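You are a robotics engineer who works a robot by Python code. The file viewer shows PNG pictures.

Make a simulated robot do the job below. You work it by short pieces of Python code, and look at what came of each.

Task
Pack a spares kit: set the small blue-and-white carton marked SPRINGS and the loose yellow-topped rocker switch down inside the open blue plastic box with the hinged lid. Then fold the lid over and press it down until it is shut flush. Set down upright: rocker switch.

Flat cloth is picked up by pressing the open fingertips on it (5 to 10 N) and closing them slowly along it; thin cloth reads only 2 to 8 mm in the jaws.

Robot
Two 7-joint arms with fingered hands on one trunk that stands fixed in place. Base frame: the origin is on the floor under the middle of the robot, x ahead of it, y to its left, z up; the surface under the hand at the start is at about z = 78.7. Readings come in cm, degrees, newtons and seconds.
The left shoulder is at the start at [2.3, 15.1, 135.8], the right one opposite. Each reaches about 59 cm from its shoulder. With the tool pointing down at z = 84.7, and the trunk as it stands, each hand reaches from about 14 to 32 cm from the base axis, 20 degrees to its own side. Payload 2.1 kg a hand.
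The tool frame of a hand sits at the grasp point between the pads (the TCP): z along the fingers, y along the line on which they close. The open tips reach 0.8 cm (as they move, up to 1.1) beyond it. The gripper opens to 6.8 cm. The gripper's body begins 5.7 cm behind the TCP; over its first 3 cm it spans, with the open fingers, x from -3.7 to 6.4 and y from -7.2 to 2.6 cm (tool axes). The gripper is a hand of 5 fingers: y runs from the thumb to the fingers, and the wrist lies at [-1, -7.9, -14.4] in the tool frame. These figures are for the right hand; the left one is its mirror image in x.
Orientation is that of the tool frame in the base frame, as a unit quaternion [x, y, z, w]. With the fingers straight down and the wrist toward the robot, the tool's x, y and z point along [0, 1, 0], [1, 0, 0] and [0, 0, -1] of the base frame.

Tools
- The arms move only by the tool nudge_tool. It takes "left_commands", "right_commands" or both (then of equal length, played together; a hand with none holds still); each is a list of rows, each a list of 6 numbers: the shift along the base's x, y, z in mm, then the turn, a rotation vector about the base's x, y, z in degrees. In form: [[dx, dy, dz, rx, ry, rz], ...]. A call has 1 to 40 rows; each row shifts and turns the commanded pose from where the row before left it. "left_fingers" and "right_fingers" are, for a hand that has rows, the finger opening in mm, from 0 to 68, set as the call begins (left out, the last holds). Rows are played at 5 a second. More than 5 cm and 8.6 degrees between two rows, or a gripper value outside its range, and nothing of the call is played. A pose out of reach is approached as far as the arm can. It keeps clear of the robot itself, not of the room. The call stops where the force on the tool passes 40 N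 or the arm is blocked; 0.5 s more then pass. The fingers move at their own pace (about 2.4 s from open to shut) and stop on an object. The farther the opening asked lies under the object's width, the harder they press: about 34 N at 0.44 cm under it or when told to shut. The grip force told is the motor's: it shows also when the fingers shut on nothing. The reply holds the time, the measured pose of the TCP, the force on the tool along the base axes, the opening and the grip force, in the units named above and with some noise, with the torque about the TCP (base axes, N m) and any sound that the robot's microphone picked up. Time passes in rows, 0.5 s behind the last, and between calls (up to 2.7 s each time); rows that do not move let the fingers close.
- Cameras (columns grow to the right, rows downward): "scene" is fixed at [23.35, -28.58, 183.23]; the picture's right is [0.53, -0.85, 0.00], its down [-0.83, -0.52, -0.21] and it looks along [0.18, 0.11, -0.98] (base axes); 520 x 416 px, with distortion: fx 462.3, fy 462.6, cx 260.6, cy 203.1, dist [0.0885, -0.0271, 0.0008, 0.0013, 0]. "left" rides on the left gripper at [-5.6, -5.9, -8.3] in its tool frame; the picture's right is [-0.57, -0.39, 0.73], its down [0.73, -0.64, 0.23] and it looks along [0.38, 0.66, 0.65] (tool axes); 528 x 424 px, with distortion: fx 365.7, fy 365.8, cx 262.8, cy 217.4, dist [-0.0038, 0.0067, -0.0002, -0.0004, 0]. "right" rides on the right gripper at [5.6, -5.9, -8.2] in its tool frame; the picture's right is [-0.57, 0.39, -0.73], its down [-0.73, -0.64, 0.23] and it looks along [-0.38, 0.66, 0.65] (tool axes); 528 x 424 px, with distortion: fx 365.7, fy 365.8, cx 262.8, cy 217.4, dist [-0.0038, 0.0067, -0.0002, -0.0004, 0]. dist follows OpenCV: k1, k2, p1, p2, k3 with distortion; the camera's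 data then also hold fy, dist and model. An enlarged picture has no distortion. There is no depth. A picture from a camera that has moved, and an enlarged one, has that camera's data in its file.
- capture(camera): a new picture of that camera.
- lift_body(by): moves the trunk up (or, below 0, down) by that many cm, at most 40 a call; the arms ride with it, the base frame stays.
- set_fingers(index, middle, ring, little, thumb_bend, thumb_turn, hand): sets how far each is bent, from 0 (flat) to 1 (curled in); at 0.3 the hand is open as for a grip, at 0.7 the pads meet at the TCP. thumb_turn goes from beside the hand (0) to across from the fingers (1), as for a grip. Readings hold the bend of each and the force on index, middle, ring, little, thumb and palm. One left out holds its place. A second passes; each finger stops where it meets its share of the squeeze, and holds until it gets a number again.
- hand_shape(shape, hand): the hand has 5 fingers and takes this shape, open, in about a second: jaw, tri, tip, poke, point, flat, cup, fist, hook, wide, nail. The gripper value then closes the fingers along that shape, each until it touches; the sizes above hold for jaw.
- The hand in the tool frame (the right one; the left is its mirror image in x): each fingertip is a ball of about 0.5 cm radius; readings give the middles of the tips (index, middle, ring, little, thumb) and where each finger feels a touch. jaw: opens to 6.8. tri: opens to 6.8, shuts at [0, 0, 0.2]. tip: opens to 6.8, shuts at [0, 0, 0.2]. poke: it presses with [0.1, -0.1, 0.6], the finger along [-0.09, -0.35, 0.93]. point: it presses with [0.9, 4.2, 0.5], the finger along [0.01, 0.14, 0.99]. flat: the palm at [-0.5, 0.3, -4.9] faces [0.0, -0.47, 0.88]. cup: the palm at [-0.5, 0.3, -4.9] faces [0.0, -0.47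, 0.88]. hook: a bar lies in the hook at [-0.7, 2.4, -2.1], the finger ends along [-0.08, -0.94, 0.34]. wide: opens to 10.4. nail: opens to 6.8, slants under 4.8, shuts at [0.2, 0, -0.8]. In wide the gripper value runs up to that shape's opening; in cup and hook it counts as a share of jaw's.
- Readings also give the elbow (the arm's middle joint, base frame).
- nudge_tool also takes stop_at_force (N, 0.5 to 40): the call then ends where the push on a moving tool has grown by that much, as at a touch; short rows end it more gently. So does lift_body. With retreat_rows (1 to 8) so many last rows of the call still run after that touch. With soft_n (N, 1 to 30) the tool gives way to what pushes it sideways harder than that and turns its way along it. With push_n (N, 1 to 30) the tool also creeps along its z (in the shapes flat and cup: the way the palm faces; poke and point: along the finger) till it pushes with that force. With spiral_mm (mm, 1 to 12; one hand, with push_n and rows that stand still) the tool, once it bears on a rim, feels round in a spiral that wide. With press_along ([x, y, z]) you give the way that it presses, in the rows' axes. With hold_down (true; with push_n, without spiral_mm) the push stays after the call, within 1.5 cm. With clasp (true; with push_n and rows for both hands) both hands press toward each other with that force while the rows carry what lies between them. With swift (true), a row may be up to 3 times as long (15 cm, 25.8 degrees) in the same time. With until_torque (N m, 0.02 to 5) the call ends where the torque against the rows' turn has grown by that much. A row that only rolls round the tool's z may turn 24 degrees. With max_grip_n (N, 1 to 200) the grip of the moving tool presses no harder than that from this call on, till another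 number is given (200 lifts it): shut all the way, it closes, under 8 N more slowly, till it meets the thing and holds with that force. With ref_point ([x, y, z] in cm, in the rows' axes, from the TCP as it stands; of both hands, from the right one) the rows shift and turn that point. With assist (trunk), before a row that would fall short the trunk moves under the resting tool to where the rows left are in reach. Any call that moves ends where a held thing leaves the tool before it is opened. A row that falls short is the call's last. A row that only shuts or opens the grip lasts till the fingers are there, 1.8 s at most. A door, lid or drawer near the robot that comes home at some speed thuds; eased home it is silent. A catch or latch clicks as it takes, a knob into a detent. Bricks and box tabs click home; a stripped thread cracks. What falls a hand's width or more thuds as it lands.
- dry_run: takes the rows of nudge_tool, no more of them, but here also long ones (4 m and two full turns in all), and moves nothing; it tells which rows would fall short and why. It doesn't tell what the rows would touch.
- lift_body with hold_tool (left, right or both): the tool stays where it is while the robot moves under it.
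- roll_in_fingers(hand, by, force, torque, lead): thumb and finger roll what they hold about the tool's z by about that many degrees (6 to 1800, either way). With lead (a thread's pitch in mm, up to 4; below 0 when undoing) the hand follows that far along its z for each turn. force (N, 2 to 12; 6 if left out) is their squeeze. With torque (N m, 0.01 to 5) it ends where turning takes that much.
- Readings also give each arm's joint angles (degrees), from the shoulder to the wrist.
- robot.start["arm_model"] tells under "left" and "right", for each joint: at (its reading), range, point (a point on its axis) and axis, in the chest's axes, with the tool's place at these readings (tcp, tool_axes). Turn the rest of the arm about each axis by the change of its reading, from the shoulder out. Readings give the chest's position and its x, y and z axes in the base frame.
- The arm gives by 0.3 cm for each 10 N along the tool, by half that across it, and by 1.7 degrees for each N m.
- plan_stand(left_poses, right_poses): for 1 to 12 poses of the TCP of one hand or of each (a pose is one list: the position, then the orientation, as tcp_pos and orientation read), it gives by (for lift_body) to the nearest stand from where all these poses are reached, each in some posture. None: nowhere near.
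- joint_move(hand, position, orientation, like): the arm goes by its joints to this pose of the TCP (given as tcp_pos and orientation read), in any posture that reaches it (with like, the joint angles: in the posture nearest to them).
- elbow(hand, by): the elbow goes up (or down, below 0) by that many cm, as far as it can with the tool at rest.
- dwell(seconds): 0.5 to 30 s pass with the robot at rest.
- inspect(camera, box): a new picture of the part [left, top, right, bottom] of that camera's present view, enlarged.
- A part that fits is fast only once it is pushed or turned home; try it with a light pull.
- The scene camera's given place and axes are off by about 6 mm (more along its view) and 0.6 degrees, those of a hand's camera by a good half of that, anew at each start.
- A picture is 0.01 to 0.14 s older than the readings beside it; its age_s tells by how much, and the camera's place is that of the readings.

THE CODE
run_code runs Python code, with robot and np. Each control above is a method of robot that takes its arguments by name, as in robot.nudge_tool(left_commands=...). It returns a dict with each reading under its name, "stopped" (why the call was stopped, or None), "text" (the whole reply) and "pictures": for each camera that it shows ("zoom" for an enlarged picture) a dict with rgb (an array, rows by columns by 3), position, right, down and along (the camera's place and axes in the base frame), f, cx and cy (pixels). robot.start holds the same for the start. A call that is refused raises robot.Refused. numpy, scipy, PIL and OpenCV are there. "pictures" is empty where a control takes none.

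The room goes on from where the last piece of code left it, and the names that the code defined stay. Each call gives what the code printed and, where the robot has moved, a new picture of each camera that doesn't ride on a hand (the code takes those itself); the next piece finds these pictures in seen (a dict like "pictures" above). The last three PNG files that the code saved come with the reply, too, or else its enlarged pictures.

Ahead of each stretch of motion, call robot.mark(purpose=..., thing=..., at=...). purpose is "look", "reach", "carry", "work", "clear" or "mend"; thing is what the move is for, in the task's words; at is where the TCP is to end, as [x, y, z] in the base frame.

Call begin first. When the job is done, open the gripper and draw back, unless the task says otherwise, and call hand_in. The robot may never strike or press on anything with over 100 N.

Request:
begin()

```text
The code runs in /workdir/runs/start0.
clock: 0.0
left_tcp_pos: [20.76, -1.49, 111.38]
left_orientation: [0.707, 0.707, 0.0, -0.002]
left_wrist_force: [0.1, -0.1, 0.2]
left_torque: [0.0, -0.02, 0.01]
left_opening: 6.77
left_finger_force: 0.0
left_shape: jaw
left_bend: [0.3, 0.3, 0.3, 0.3, 0.3, 0.97]
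left_finger forces: [0.1, 0.0, 0.0, 0.0, 0.0, 0.0]
left_fingertips: [[-0.43, 3.81, 0.16], [0.69, 3.88, 0.27], [1.85, 3.91, 0.01], [2.8, 3.66, -1.3], [0.05, -3.94, 0.1]]
left_joint angles: [8.5, 6.1, -61.6, 134.2, -24.7, -112.2, 49.3]
left_elbow: [6.1, 15.09, 114.24]
right_tcp_pos: [24.68, -30.92, 117.85]
right_orientation: [0.707, 0.708, -0.001, -0.001]
right_wrist_force: [0.1, -0.1, -0.2]
right_torque: [0.0, 0.0, 0.0]
right_opening: 6.79
right_finger_force: 0.1
right_shape: jaw
right_bend: [0.3, 0.3, 0.3, 0.3, 0.3, 0.97]
right_finger forces: [0.0, 0.1, 0.0, 0.0, 0.1, 0.0]
right_fingertips: [[0.43, 3.81, 0.2], [-0.66, 3.84, 0.31], [-1.84, 3.89, 0.01], [-2.79, 3.68, -1.21], [-0.06, -3.85, 0.01]]
right_joint angles: [-37.1, 56.6, 46.4, 130.9, 62.5, -73.1, 14.8]
right_elbow: [-3.01, -34.03, 126.45]
trunk travel left (down, up): [-59.7, 30.6]
chest position: [0.5, -0.23, 135.84]
chest axes: [[0.9999, 0.0, -0.016], [0.0, 1.0, 0.002], [0.016, -0.002, 0.9999]]
at 0 s; pictures: scene
```

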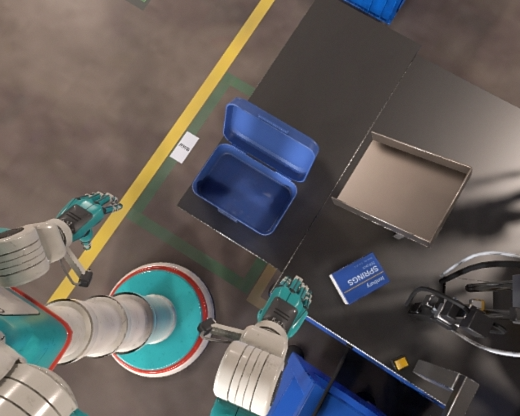

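```python
from PIL import Image
import cv2, json
print(robot.start.keys())
print(json.dumps(robot.start['arm_model']))
def save(p,name):
    Image.fromarray(p['rgb']).save(name)
r=robot.inspect(camera='scene',box=[170,80,340,250]); print(r['text']); 
print({k:v for k,v in r['pictures']['zoom'].items() if k!='rgb'}, r['pictures']['zoom']['rgb'].shape)
z_box=r['pictures']['zoom']; save(z_box,'a.png')
r=robot.inspect(camera='scene',box=[310,230,520,416]); z_r=r['pictures']['zoom']; save(z_r,'b.png')
r=robot.capture(camera='right'); c_r0=r['pictures']['right']; save(c_r0,'c.png')
print({k:v for k,v in c_r0.items() if k!='rgb'})
```

```text
dict_keys(['stopped', 'text', 'clock', 'left_tcp_pos', 'left_orientation', 'left_wrist_force', 'left_torque', 'left_opening', 'left_finger_force', 'left_shape', 'left_bend', 'left_finger forces', 'left_fingertips', 'left_joint angles', 'left_elbow', 'right_tcp_pos', 'right_orientation', 'right_wrist_force', 'right_torque', 'right_opening', 'right_finger_force', 'right_shape', 'right_bend', 'right_finger forces', 'right_fingertips', 'right_joint angles', 'right_elbow', 'trunk travel left (down, up)', 'chest position', 'chest axes', 'pictures', 'arm_model'])
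{"left": {"at": [8.46, 6.12, -61.62, 134.24, -24.73, -112.23, 49.29], "range": [[-66.0, 170.0], [-23.0, 147.0], [-147.0, 147.0], [2.0, 144.0], [-164.0, 164.0], [-115.0, 115.0], [-172.0, 172.0]], "point": [[1.78, 9.43, 0.0], [1.78, 15.35, -0.01], [2.75, 16.04, -6.45], [6.24, 15.42, -21.54], [8.93, 9.55, -19.03], [12.27, -0.05, -9.82], [15.65, -0.06, -14.16]], "axis": [[0.0, -1.0, 0.002], [0.9889, 0.0003, 0.1487], [-0.1479, -0.1047, 0.9834], [-0.8625, -0.473, -0.1801], [-0.2435, 0.6998, -0.6716], [-0.5978, -0.6536, -0.4642], [-0.6148, 0.0022, 0.7886]], "slides": [false, false, false, false, false, false, false], "tcp": [20.43, -1.08, -24.07], "tool_axes": [[-0.0001, 1.0, -0.0028], [0.9999, 0.0001, 0.0164], [0.0164, -0.0028, -0.9999]]}, "right": {"at": [-37.1, 56.64, 46.4, 130.9, 62.45, -73.09, 14.8], "range": [[-66.0, 170.0], [-23.0, 147.0], [-147.0, 147.0], [2.0, 144.0], [-164.0, 164.0], [-115.0, 115.0], [-172.0, 172.0]], "point": [[1.78, -8.9, 0.04], [1.78, -14.82, 0.05], [-0.39, -20.3, -2.82], [-3.13, -34.09, -9.33], [3.61, -34.76, -7.87], [16.06, -31.38, -3.23], [19.44, -31.4, -7.57]], "axis": [[0.0, -1.0, 0.002], [-0.7986, 0.0012, 0.6018], [-0.331, -0.836, -0.4376], [-0.2318, -0.3775, 0.8966], [0.9081, 0.2464, 0.3385], [0.202, -0.966, 0.1614], [0.615, -0.0031, -0.7885]], "slides": [false, false, false, false, false, false, false], "tcp": [24.22, -30.45, -17.49], "tool_axes": [[-0.0006, 1.0, -0.0044], [0.9999, 0.0007, 0.0166], [0.0166, -0.0044, -0.9999]]}}
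2.47 times; it has an f, cx and cy of its own
{'position': array([ 23.35, -28.58, 183.23]), 'right': array([ 0.5304, -0.8478,  0.    ]), 'down': array([-0.8282, -0.5182, -0.2133]), 'along': array([ 0.1808,  0.1131, -0.977 ]), 'f': 1140.2, 'cx': 273.8, 'cy': 301.6, 'age_s': 0.041} (417, 520, 3)
{'position': array([ 18.81, -25.44, 126.09]), 'right': array([ 0.3885, -0.5663,  0.7269]), 'down': array([-0.6402, -0.7332, -0.2291]), 'along': array([ 0.6628, -0.3763, -0.6473]), 'f': 365.7, 'cx': 262.8, 'cy': 217.4, 'fy': 365.8, 'dist': array([-0.0038,  0.0067, -0.0002, -0.0004,  0.    ]), 'model': 'radial', 'age_s': 0.036}
at 0 s; pictures: a.png, b.png, c.png
```

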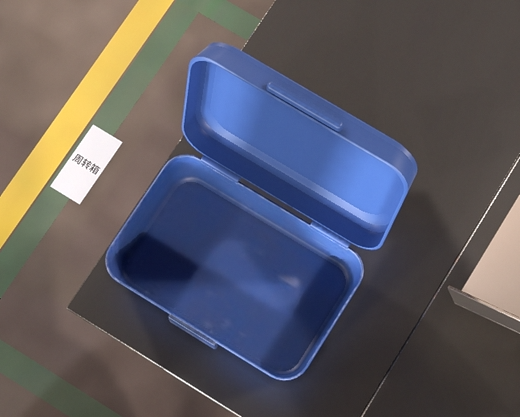

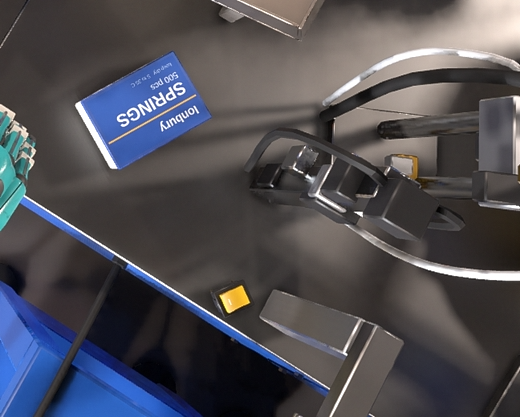

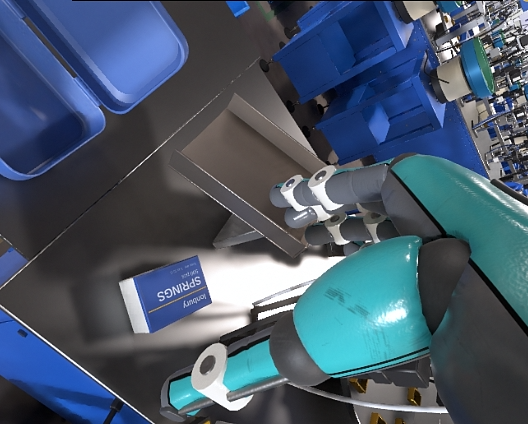

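```python
r=robot.capture(camera='left'); c_l0=r['pictures']['left']; save(c_l0,'a.png')
print({k:v for k,v in c_l0.items() if k!='rgb'})
def zoom(cam,box,name=None,up=2):
    r=robot.inspect(camera=cam,box=box); p=r['pictures']['zoom']
    if name: 
        im=Image.fromarray(p['rgb']); im=im.resize((im.width*up,im.height*up),Image.BICUBIC); im.save(name)
    return p
z_sw=zoom('scene',[360,330,446,399],'b.png')
z_ca=zoom('scene',[315,243,401,312],'c.png')
for p in (z_sw,z_ca): print({k:v for k,v in p.items() if k!='rgb'},p['rgb'].shape)
```

```text
{'position': array([ 14.89,  -7.05, 119.61]), 'right': array([-0.3883, -0.5658, -0.7273]), 'down': array([-0.6407,  0.733 , -0.2283]), 'along': array([ 0.6624,  0.3774, -0.6471]), 'f': 365.7, 'cx': 262.8, 'cy': 217.4, 'fy': 365.8, 'dist': array([-0.0038,  0.0067, -0.0002, -0.0004,  0.    ]), 'model': 'radial', 'age_s': 0.033}
{'position': array([ 23.35, -28.58, 183.23]), 'right': array([ 0.5304, -0.8478,  0.    ]), 'down': array([-0.8282, -0.5182, -0.2133]), 'along': array([ 0.1808,  0.1131, -0.977 ]), 'f': 2845.8, 'cx': -598.9, 'cy': -764.7, 'age_s': 0.041} (417, 520, 3)
{'position': array([ 23.35, -28.58, 183.23]), 'right': array([ 0.5304, -0.8478,  0.    ]), 'down': array([-0.8282, -0.5182, -0.2133]), 'along': array([ 0.1808,  0.1131, -0.977 ]), 'f': 2808.8, 'cx': -326.5, 'cy': -239.8, 'age_s': 0.041} (417, 520, 3)
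at 0 s; pictures: a.png, b.png, c.png
```

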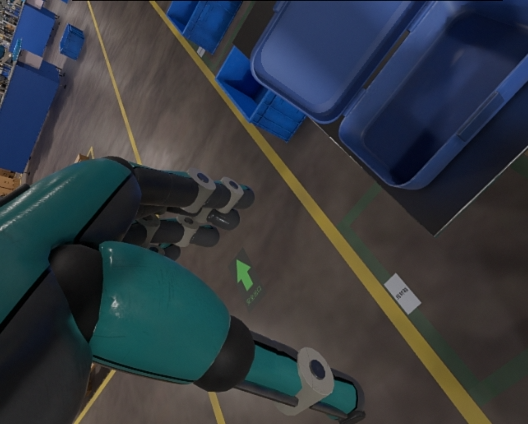

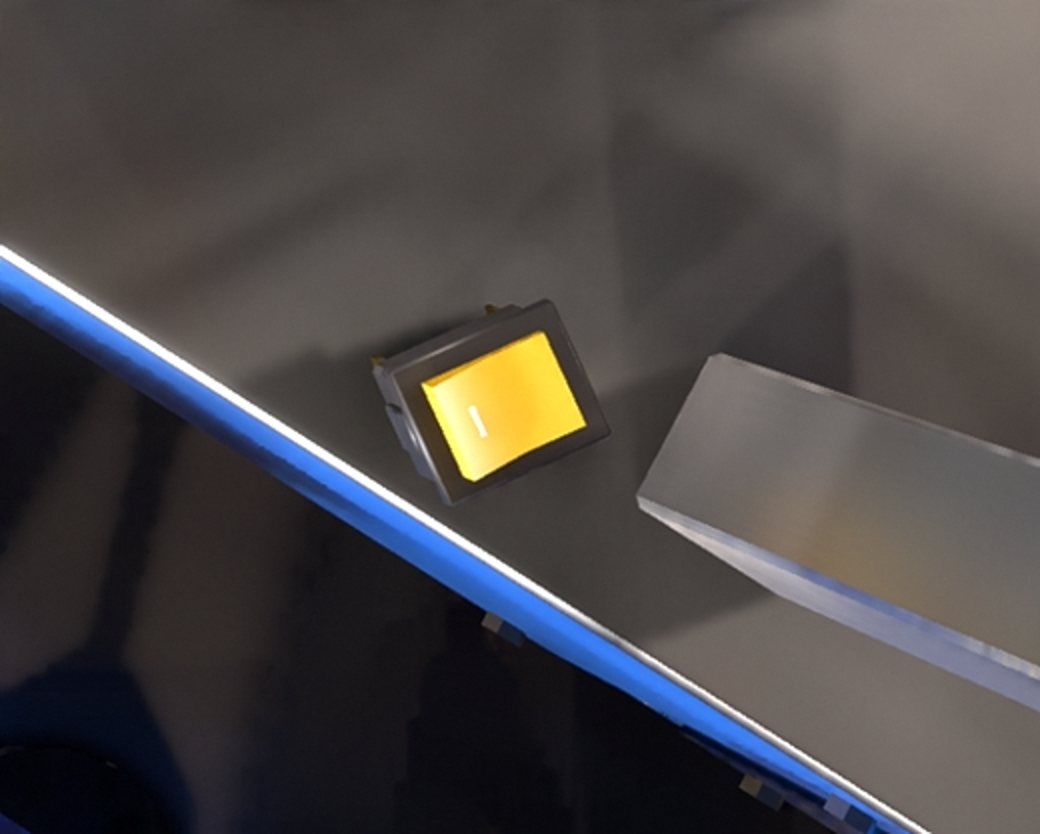

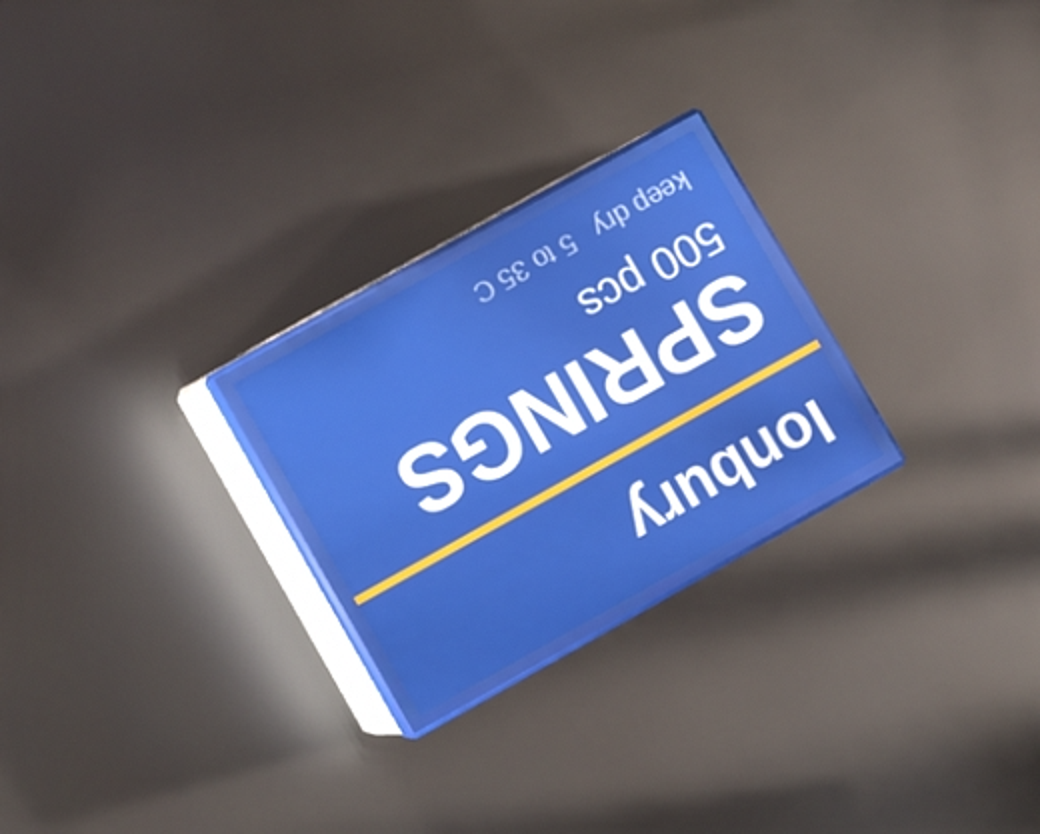

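```python
def ray(p,u,v):
    f=p['f']; fy=p.get('fy',f)
    if 'dist' in p and p['dist'] is not None:
        K=np.array([[f,0,p['cx']],[0,fy,p['cy']],[0,0,1.]])
        x,y=cv2.undistortPoints(np.array([[[u,v]]],float),K,np.array(p['dist'],float))[0,0]
    else:
        x,y=(u-p['cx'])/f,(v-p['cy'])/fy
    d=x*np.array(p['right'])+y*np.array(p['down'])+np.array(p['along'])
    return np.array(p['position'],float),d/np.linalg.norm(d)
def onz(p,u,v,z):
    o,d=ray(p,u,v); return o+d*(z-o[2])/d[2]
def tri(*obs):
    A=np.zeros((3,3));b=np.zeros(3);rs=[]
    for p,u,v in obs:
        o,d=ray(p,u,v);M=np.eye(3)-np.outer(d,d);A+=M;b+=M@o;rs.append((o,M))
    X=np.linalg.solve(A,b); return X.round(2),[round(float(np.linalg.norm(M@(X-o))),2) for o,M in rs]
def proj(p,X):
    X=np.atleast_2d(np.array(X,float))-np.array(p['position'])
    c=np.stack([X@np.array(p['right']),X@np.array(p['down']),X@np.array(p['along'])],1)
    f=p['f']; fy=p.get('fy',f)
    K=np.array([[f,0,p['cx']],[0,fy,p['cy']],[0,0,1.]])
    d=np.array(p['dist'],float) if p.get('dist') is not None else np.zeros(5)
    return cv2.projectPoints(c,np.zeros(3),np.zeros(3),K,d)[0][:,0]
def U(u,v,up=2): return ((u+.5)/up-.5,(v+.5)/up-.5)
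np.set_printoptions(precision=2,suppress=True)
zr_ca=zoom('right',[105,240,230,340],'a.png')
zr_box=zoom('right',[0,0,240,193],'b.png')
zl_box=zoom('left',[240,0,528,240],'c.png')
for p in (zr_ca,zr_box,zl_box): print({k:v for k,v in p.items() if k!='rgb'},p['rgb'].shape)
print({k:v for k,v in robot.start['pictures']['scene'].items() if k!='rgb'})
```

```text
{'position': array([ 18.81, -25.44, 126.09]), 'right': array([ 0.39, -0.57,  0.73]), 'down': array([-0.64, -0.73, -0.23]), 'along': array([ 0.66, -0.38, -0.65]), 'f': 1544.9, 'cx': 666.5, 'cy': -94.3, 'age_s': 0.036} (425, 528, 3)
{'position': array([ 18.81, -25.44, 126.09]), 'right': array([ 0.39, -0.57,  0.73]), 'down': array([-0.64, -0.73, -0.23]), 'along': array([ 0.66, -0.38, -0.65]), 'f': 805.3, 'cx': 578.0, 'cy': 477.9, 'age_s': 0.036} (425, 528, 3)
{'position': array([ 14.89,  -7.05, 119.61]), 'right': array([-0.39, -0.57, -0.73]), 'down': array([-0.64,  0.73, -0.23]), 'along': array([ 0.66,  0.38, -0.65]), 'f': 648.4, 'cx': 49.7, 'cy': 384.8, 'age_s': 0.033} (425, 528, 3)
{'position': array([ 23.35, -28.58, 183.23]), 'right': array([ 0.53, -0.85,  0.  ]), 'down': array([-0.83, -0.52, -0.21]), 'along': array([ 0.18,  0.11, -0.98]), 'f': 462.3, 'cx': 260.6, 'cy': 203.1, 'fy': 462.6, 'dist': array([ 0.09, -0.03,  0.  ,  0.  ,  0.  ]), 'model': 'radial', 'age_s': 0.041}
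at 0 s; pictures: a.png, b.png, c.png
```

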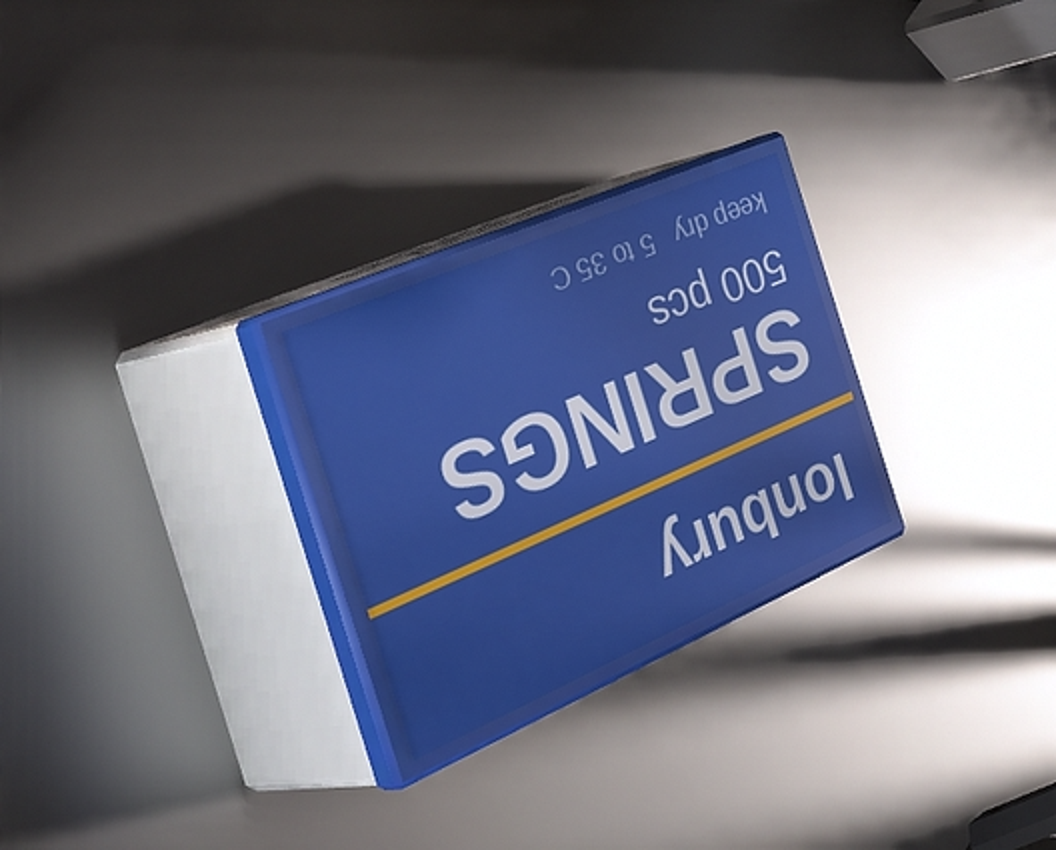

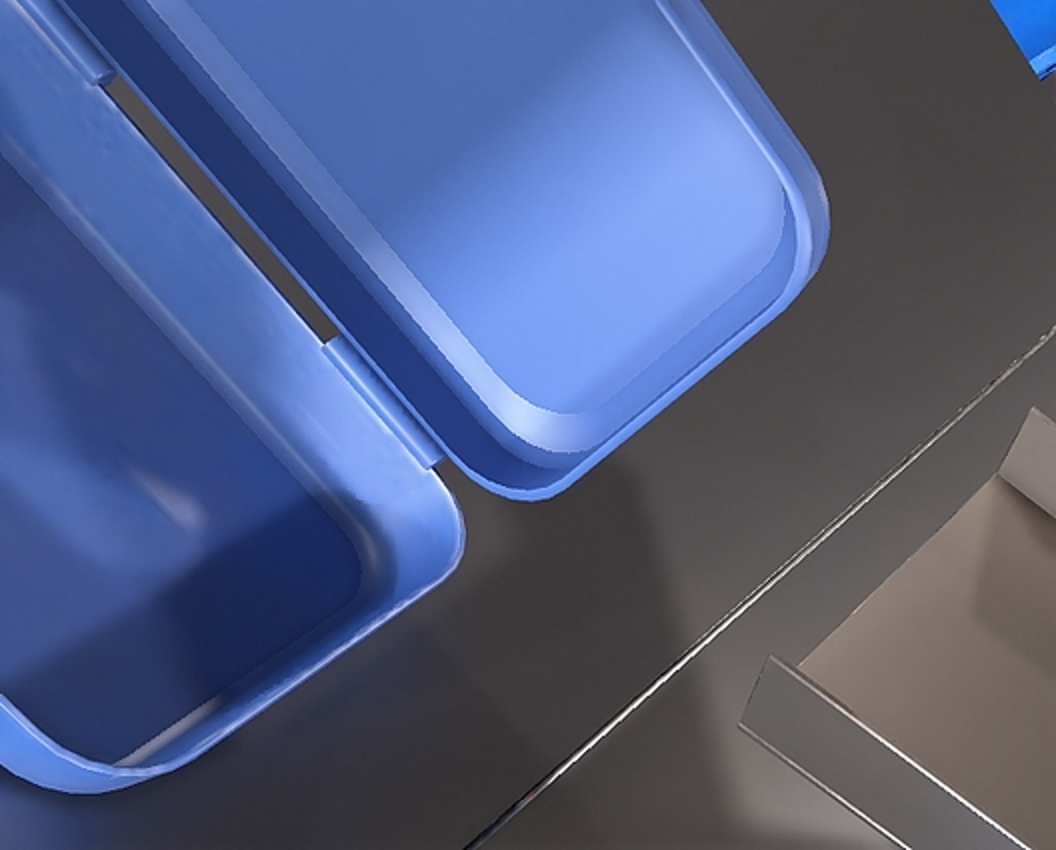

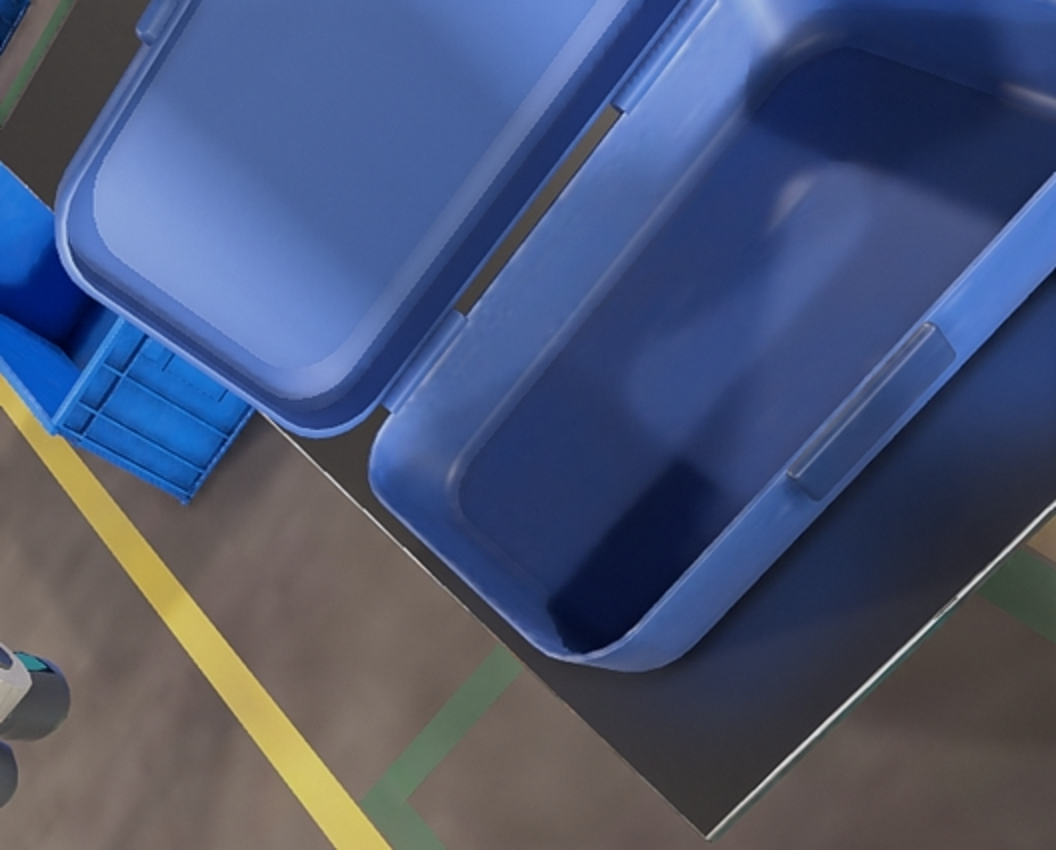

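```python
z_box=zoom('scene',[165,90,345,240],'a.png')
z_blk=zoom('scene',[380,290,520,416],'b.png')
z_blk2=zoom('scene',[380,230,520,350],'c.png')
for n,a,b in [('top NL',(209,378),(245,322)),('top FL',(697,109),(780,132)),('top FR',(904,461),(905,531)),('top NR',(414,738),(400,789)),('line n',(357,601),(369,613)),('line f',(819,344),(852,396)),('bot NL',(178,394),(117,360)),('bot NR',(366,734),(248,789))]:
    print(n,tri((z_ca,*U(*a)),(zr_ca,*U(*b))))
```

```text
top NL (array([ 36.26, -37.76,  87.06]), [0.04, 0.04])
top FL (array([ 44.7 , -42.61,  86.77]), [0.06, 0.06])
top FR (array([ 41.38, -48.44,  86.75]), [0.01, 0.01])
top NR (array([ 32.97, -43.57,  87.2 ]), [0.05, 0.05])
line n (array([ 34.38, -41.64,  87.32]), [0.03, 0.03])
line f (array([ 42.31, -46.26,  86.84]), [0.01, 0.01])
bot NL (array([ 36.21, -37.8 ,  83.42]), [0.07, 0.07])
bot NR (array([ 32.98, -43.44,  83.3 ]), [0.06, 0.06])
at 0 s; pictures: a.png, b.png, c.png
```

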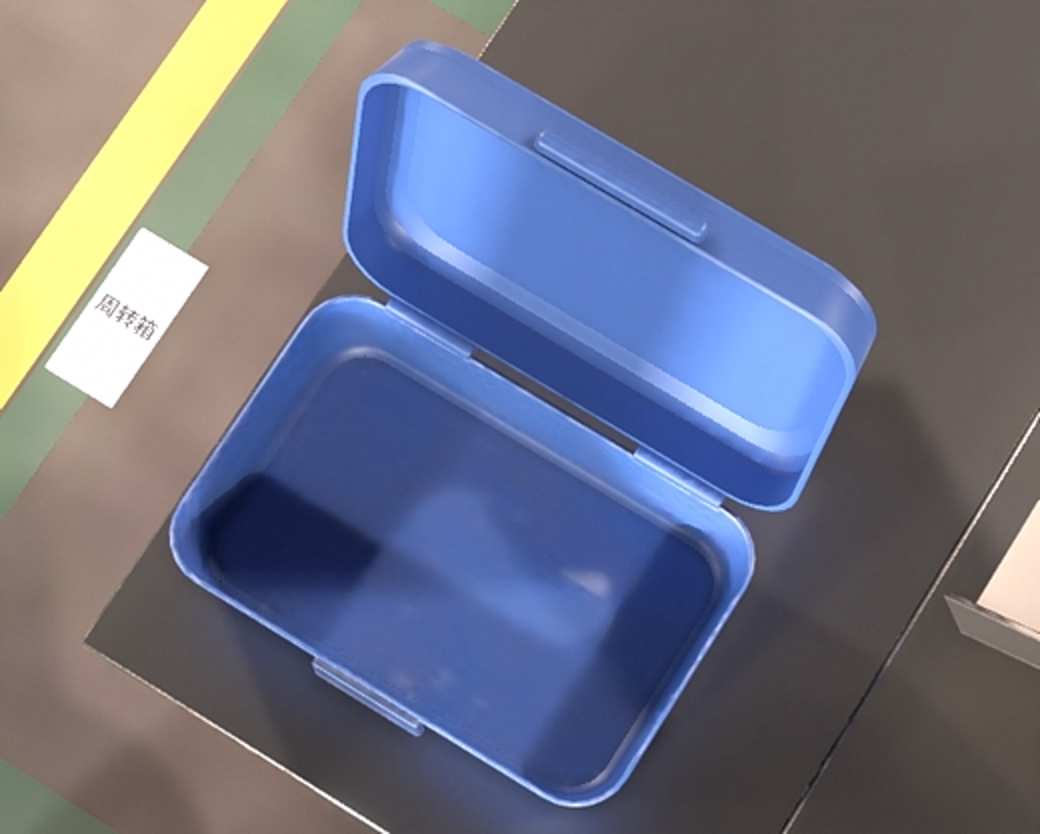

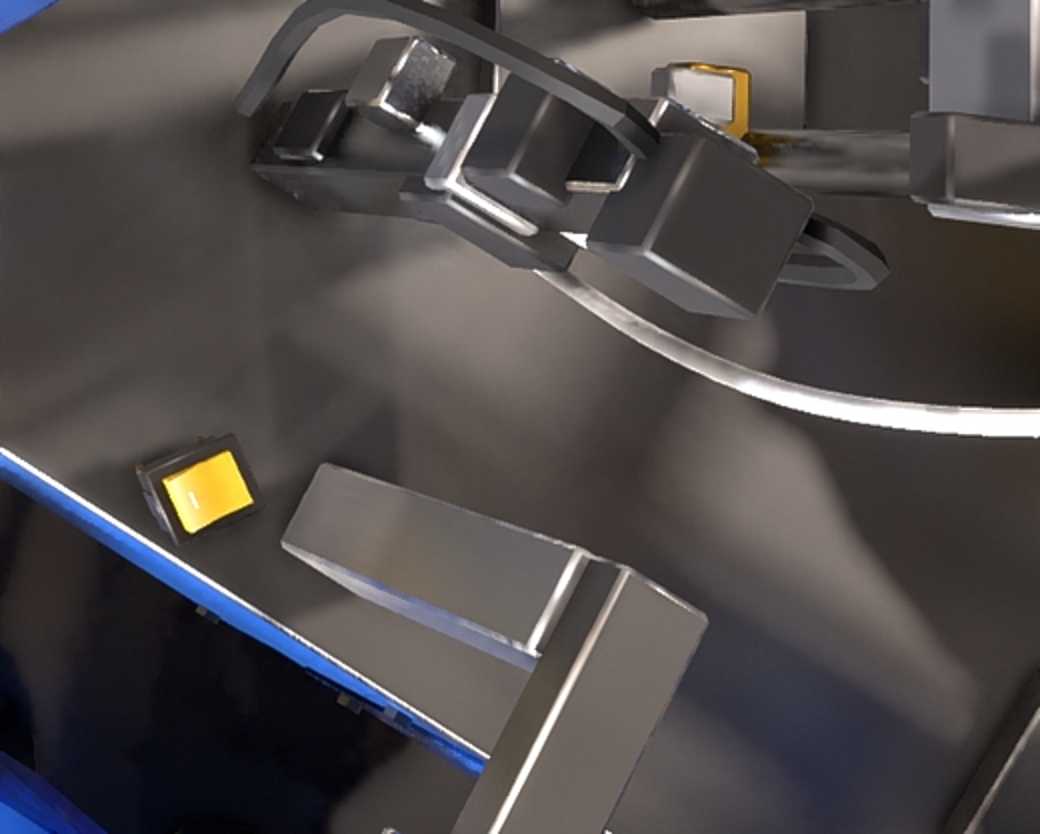

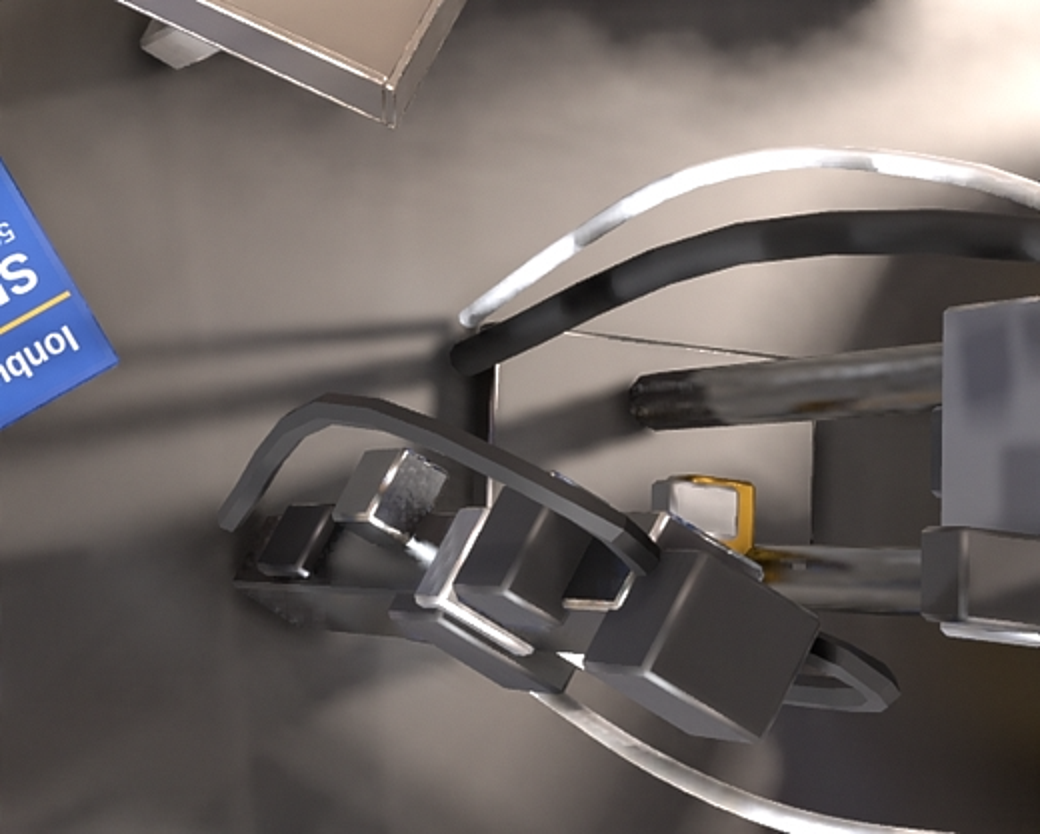

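```python
H={'h1_out':dict(s=(388,303),l=(388,410)),
'h1_in':dict(s=(472,355),l=(461,314),r=(107,83)),
'h2_in':dict(s=(635,449),l=(618,108),r=(331,341)),
'h2_out':dict(s=(723,502),r=(436,466)),
'tabcorner':dict(s=(85,642),l=(708,839)),
'latchL':dict(s=(314,662),l=(789,473)),
'latchR':dict(s=(423,726),l=(931,323)),
'lidtabL':dict(s=(538,143),l=(142,39)),
'tray':dict(s=(945,596),r=(772,655)),
'traylow':dict(s=(962,635),r=(739,724)),
}
cam=dict(s=z_box,l=zl_box,r=zr_box)
import itertools
for n,d in H.items():
    for ks in list(itertools.combinations(d,2))+([tuple(d)] if len(d)==3 else []):
        print(n,ks,tri(*[(cam[k],*U(*d[k])) for k in ks]))
```

```text
h1_out ('s', 'l') (array([49.15, -4.81, 85.77]), [0.05, 0.05])
h1_in ('s', 'l') (array([49.1 , -8.74, 85.84]), [0.02, 0.02])
h1_in ('s', 'r') (array([49.26, -9.21, 85.81]), [0.48, 0.48])
h1_in ('l', 'r') (array([50.98, -8.85, 83.87]), [0.1, 0.1])
h1_in ('s', 'l', 'r') (array([49.51, -8.96, 85.36]), [0.42, 0.23, 0.58])
h2_in ('s', 'l') (array([ 49.24, -16.23,  85.8 ]), [0.01, 0.01])
h2_in ('s', 'r') (array([ 49.25, -16.67,  85.97]), [0.41, 0.41])
h2_in ('l', 'r') (array([ 50.73, -16.68,  84.22]), [0.1, 0.1])
h2_in ('s', 'l', 'r') (array([ 49.52, -16.5 ,  85.46]), [0.36, 0.19, 0.51])
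h2_out ('s', 'r') (array([ 49.18, -20.64,  86.  ]), [0.34, 0.34])
tabcorner ('s', 'l') (array([31.7 , -1.33, 81.98]), [0.04, 0.04])
latchL ('s', 'l') (array([ 35.42, -10.23,  86.12]), [0.08, 0.08])
latchR ('s', 'l') (array([ 35.66, -14.99,  85.57]), [0.15, 0.15])
lidtabL ('s', 'l') (array([53.4 , -9.17, 98.94]), [0.06, 0.06])
tray ('s', 'r') (array([ 48.63, -29.69,  92.52]), [0.24, 0.24])
traylow ('s', 'r') (array([ 48.47, -30.9 ,  89.75]), [0.15, 0.15])
at 0 s; pictures: none, as the robot has not moved
```

```python
from scipy.spatial.transform import Rotation as Rot
S=robot.start
def tips(S,h):
    return np.array(S[h+'_tcp_pos'])+Rot.from_quat(S[h+'_orientation']).apply(np.array(S[h+'_fingertips']))
def show(p,name,pts=None,up=2,lines=None,gain=1.0):
    im=cv2.resize(np.clip(255*(p['rgb']/255.)**(1/gain),0,255).astype(np.uint8),None,fx=up,fy=up,interpolation=cv2.INTER_CUBIC)
    if pts is not None:
        for i,(u,v) in enumerate(proj(p,pts)):
            c=(int(round((u+.5)*up-.5)),int(round((v+.5)*up-.5)))
            if abs(c[0])<1e4 and abs(c[1])<1e4:
                cv2.circle(im,c,4,(255,0,0),1); cv2.putText(im,str(i),(c[0]+5,c[1]-5),0,0.5,(255,255,0),1)
    if lines is not None:
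        for L in lines:
            q=((proj(p,L)+.5)*up-.5).round().astype(np.int32)
            cv2.polylines(im,[q],False,(255,60,0),1)
    Image.fromarray(im).save(name)
z_rh=zoom('scene',[240,250,326,319]); show(z_rh,'a.png',tips(S,'right'))
z_lh=zoom('scene',[50,175,136,244]); show(z_lh,'b.png',tips(S,'left'))
zr_j=zoom('right',[0,200,200,424]); show(zr_j,'c.png',tips(S,'right'),gain=1.4)
```

```text
at 0 s; pictures: a.png, b.png, c.png
```

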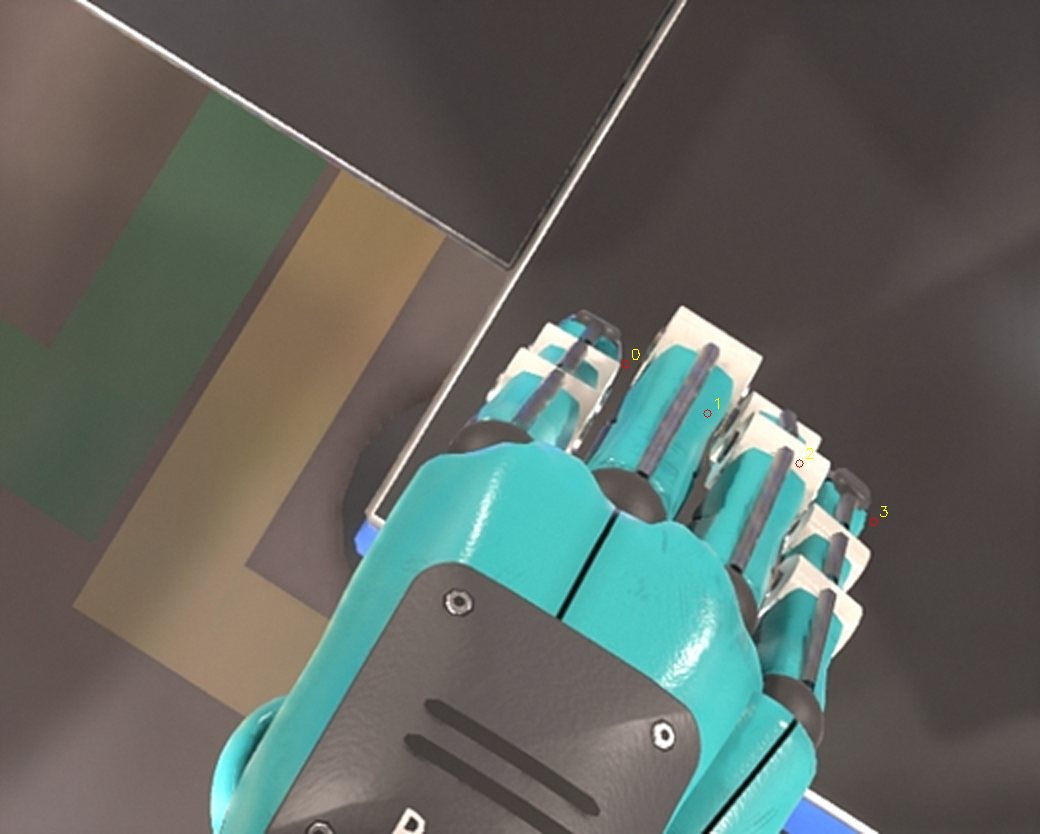

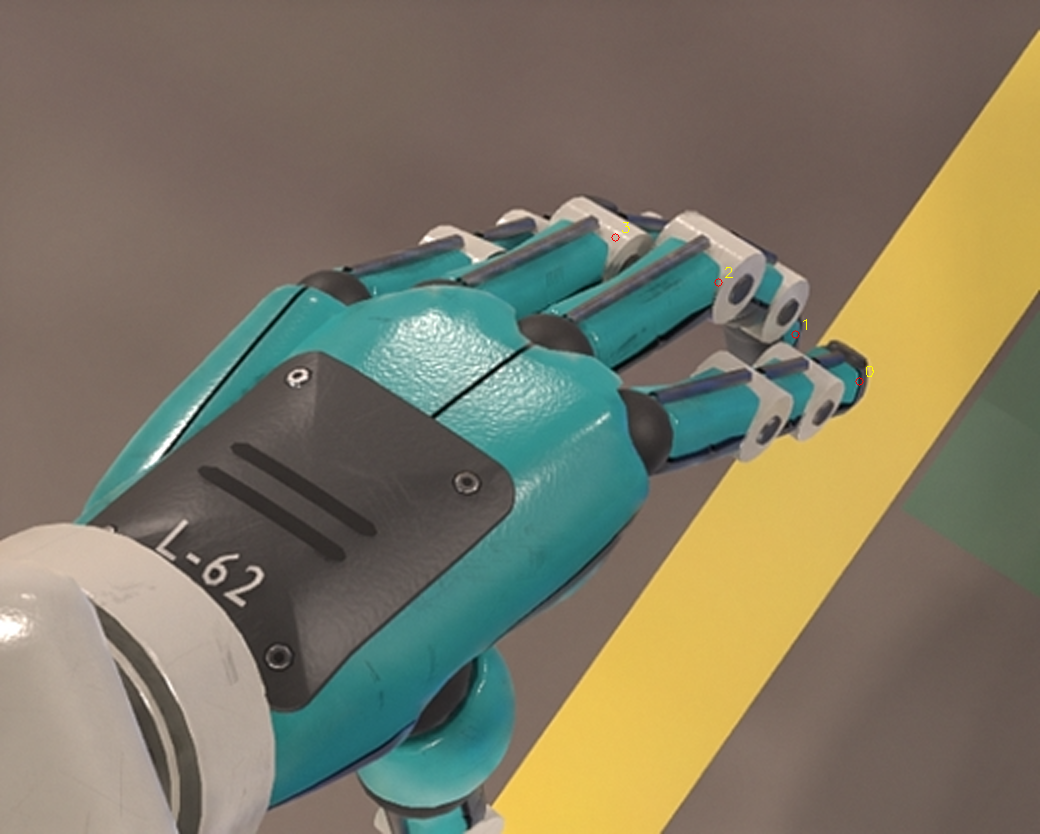

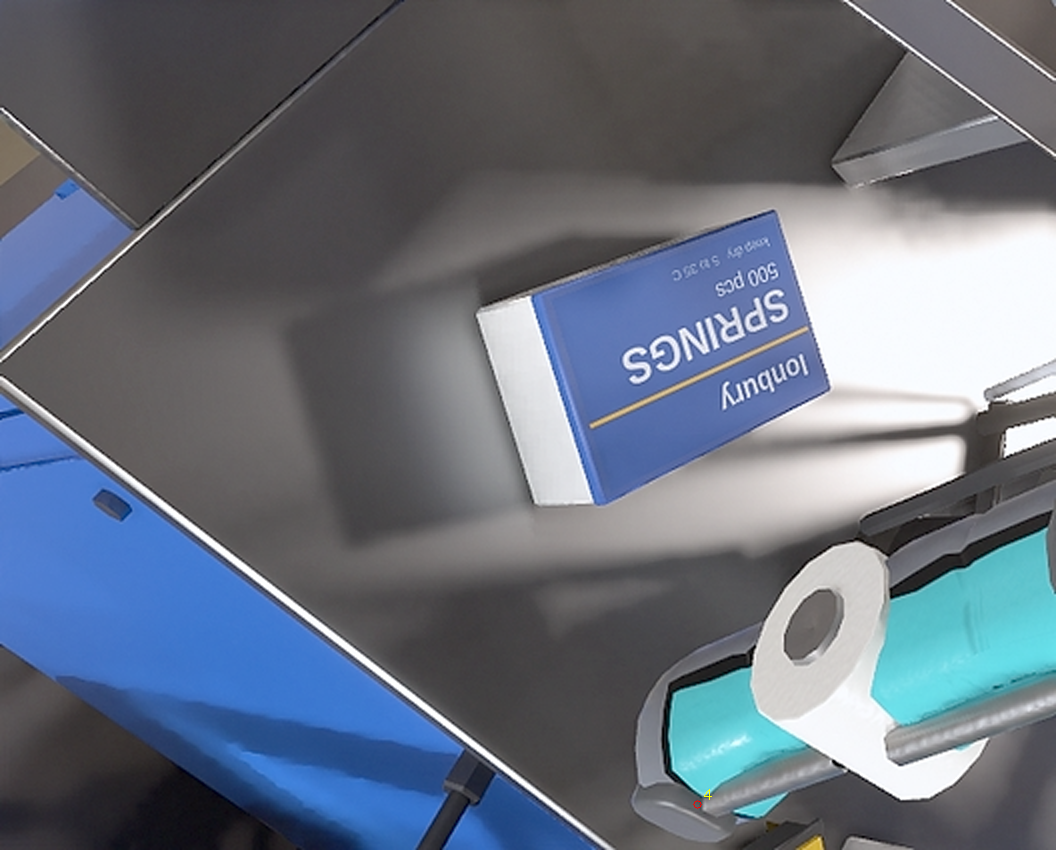

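```python
zl_lab=zoom('left',[330,215,470,327]); show(zl_lab,'a.png',gain=1.3)
show(c_r0,'b.png',tips(S,'right'),gain=1.2)
show(c_l0,'c.png',tips(S,'left'),gain=1.4)
```

```text
at 0 s; pictures: a.png, b.png, c.png
```

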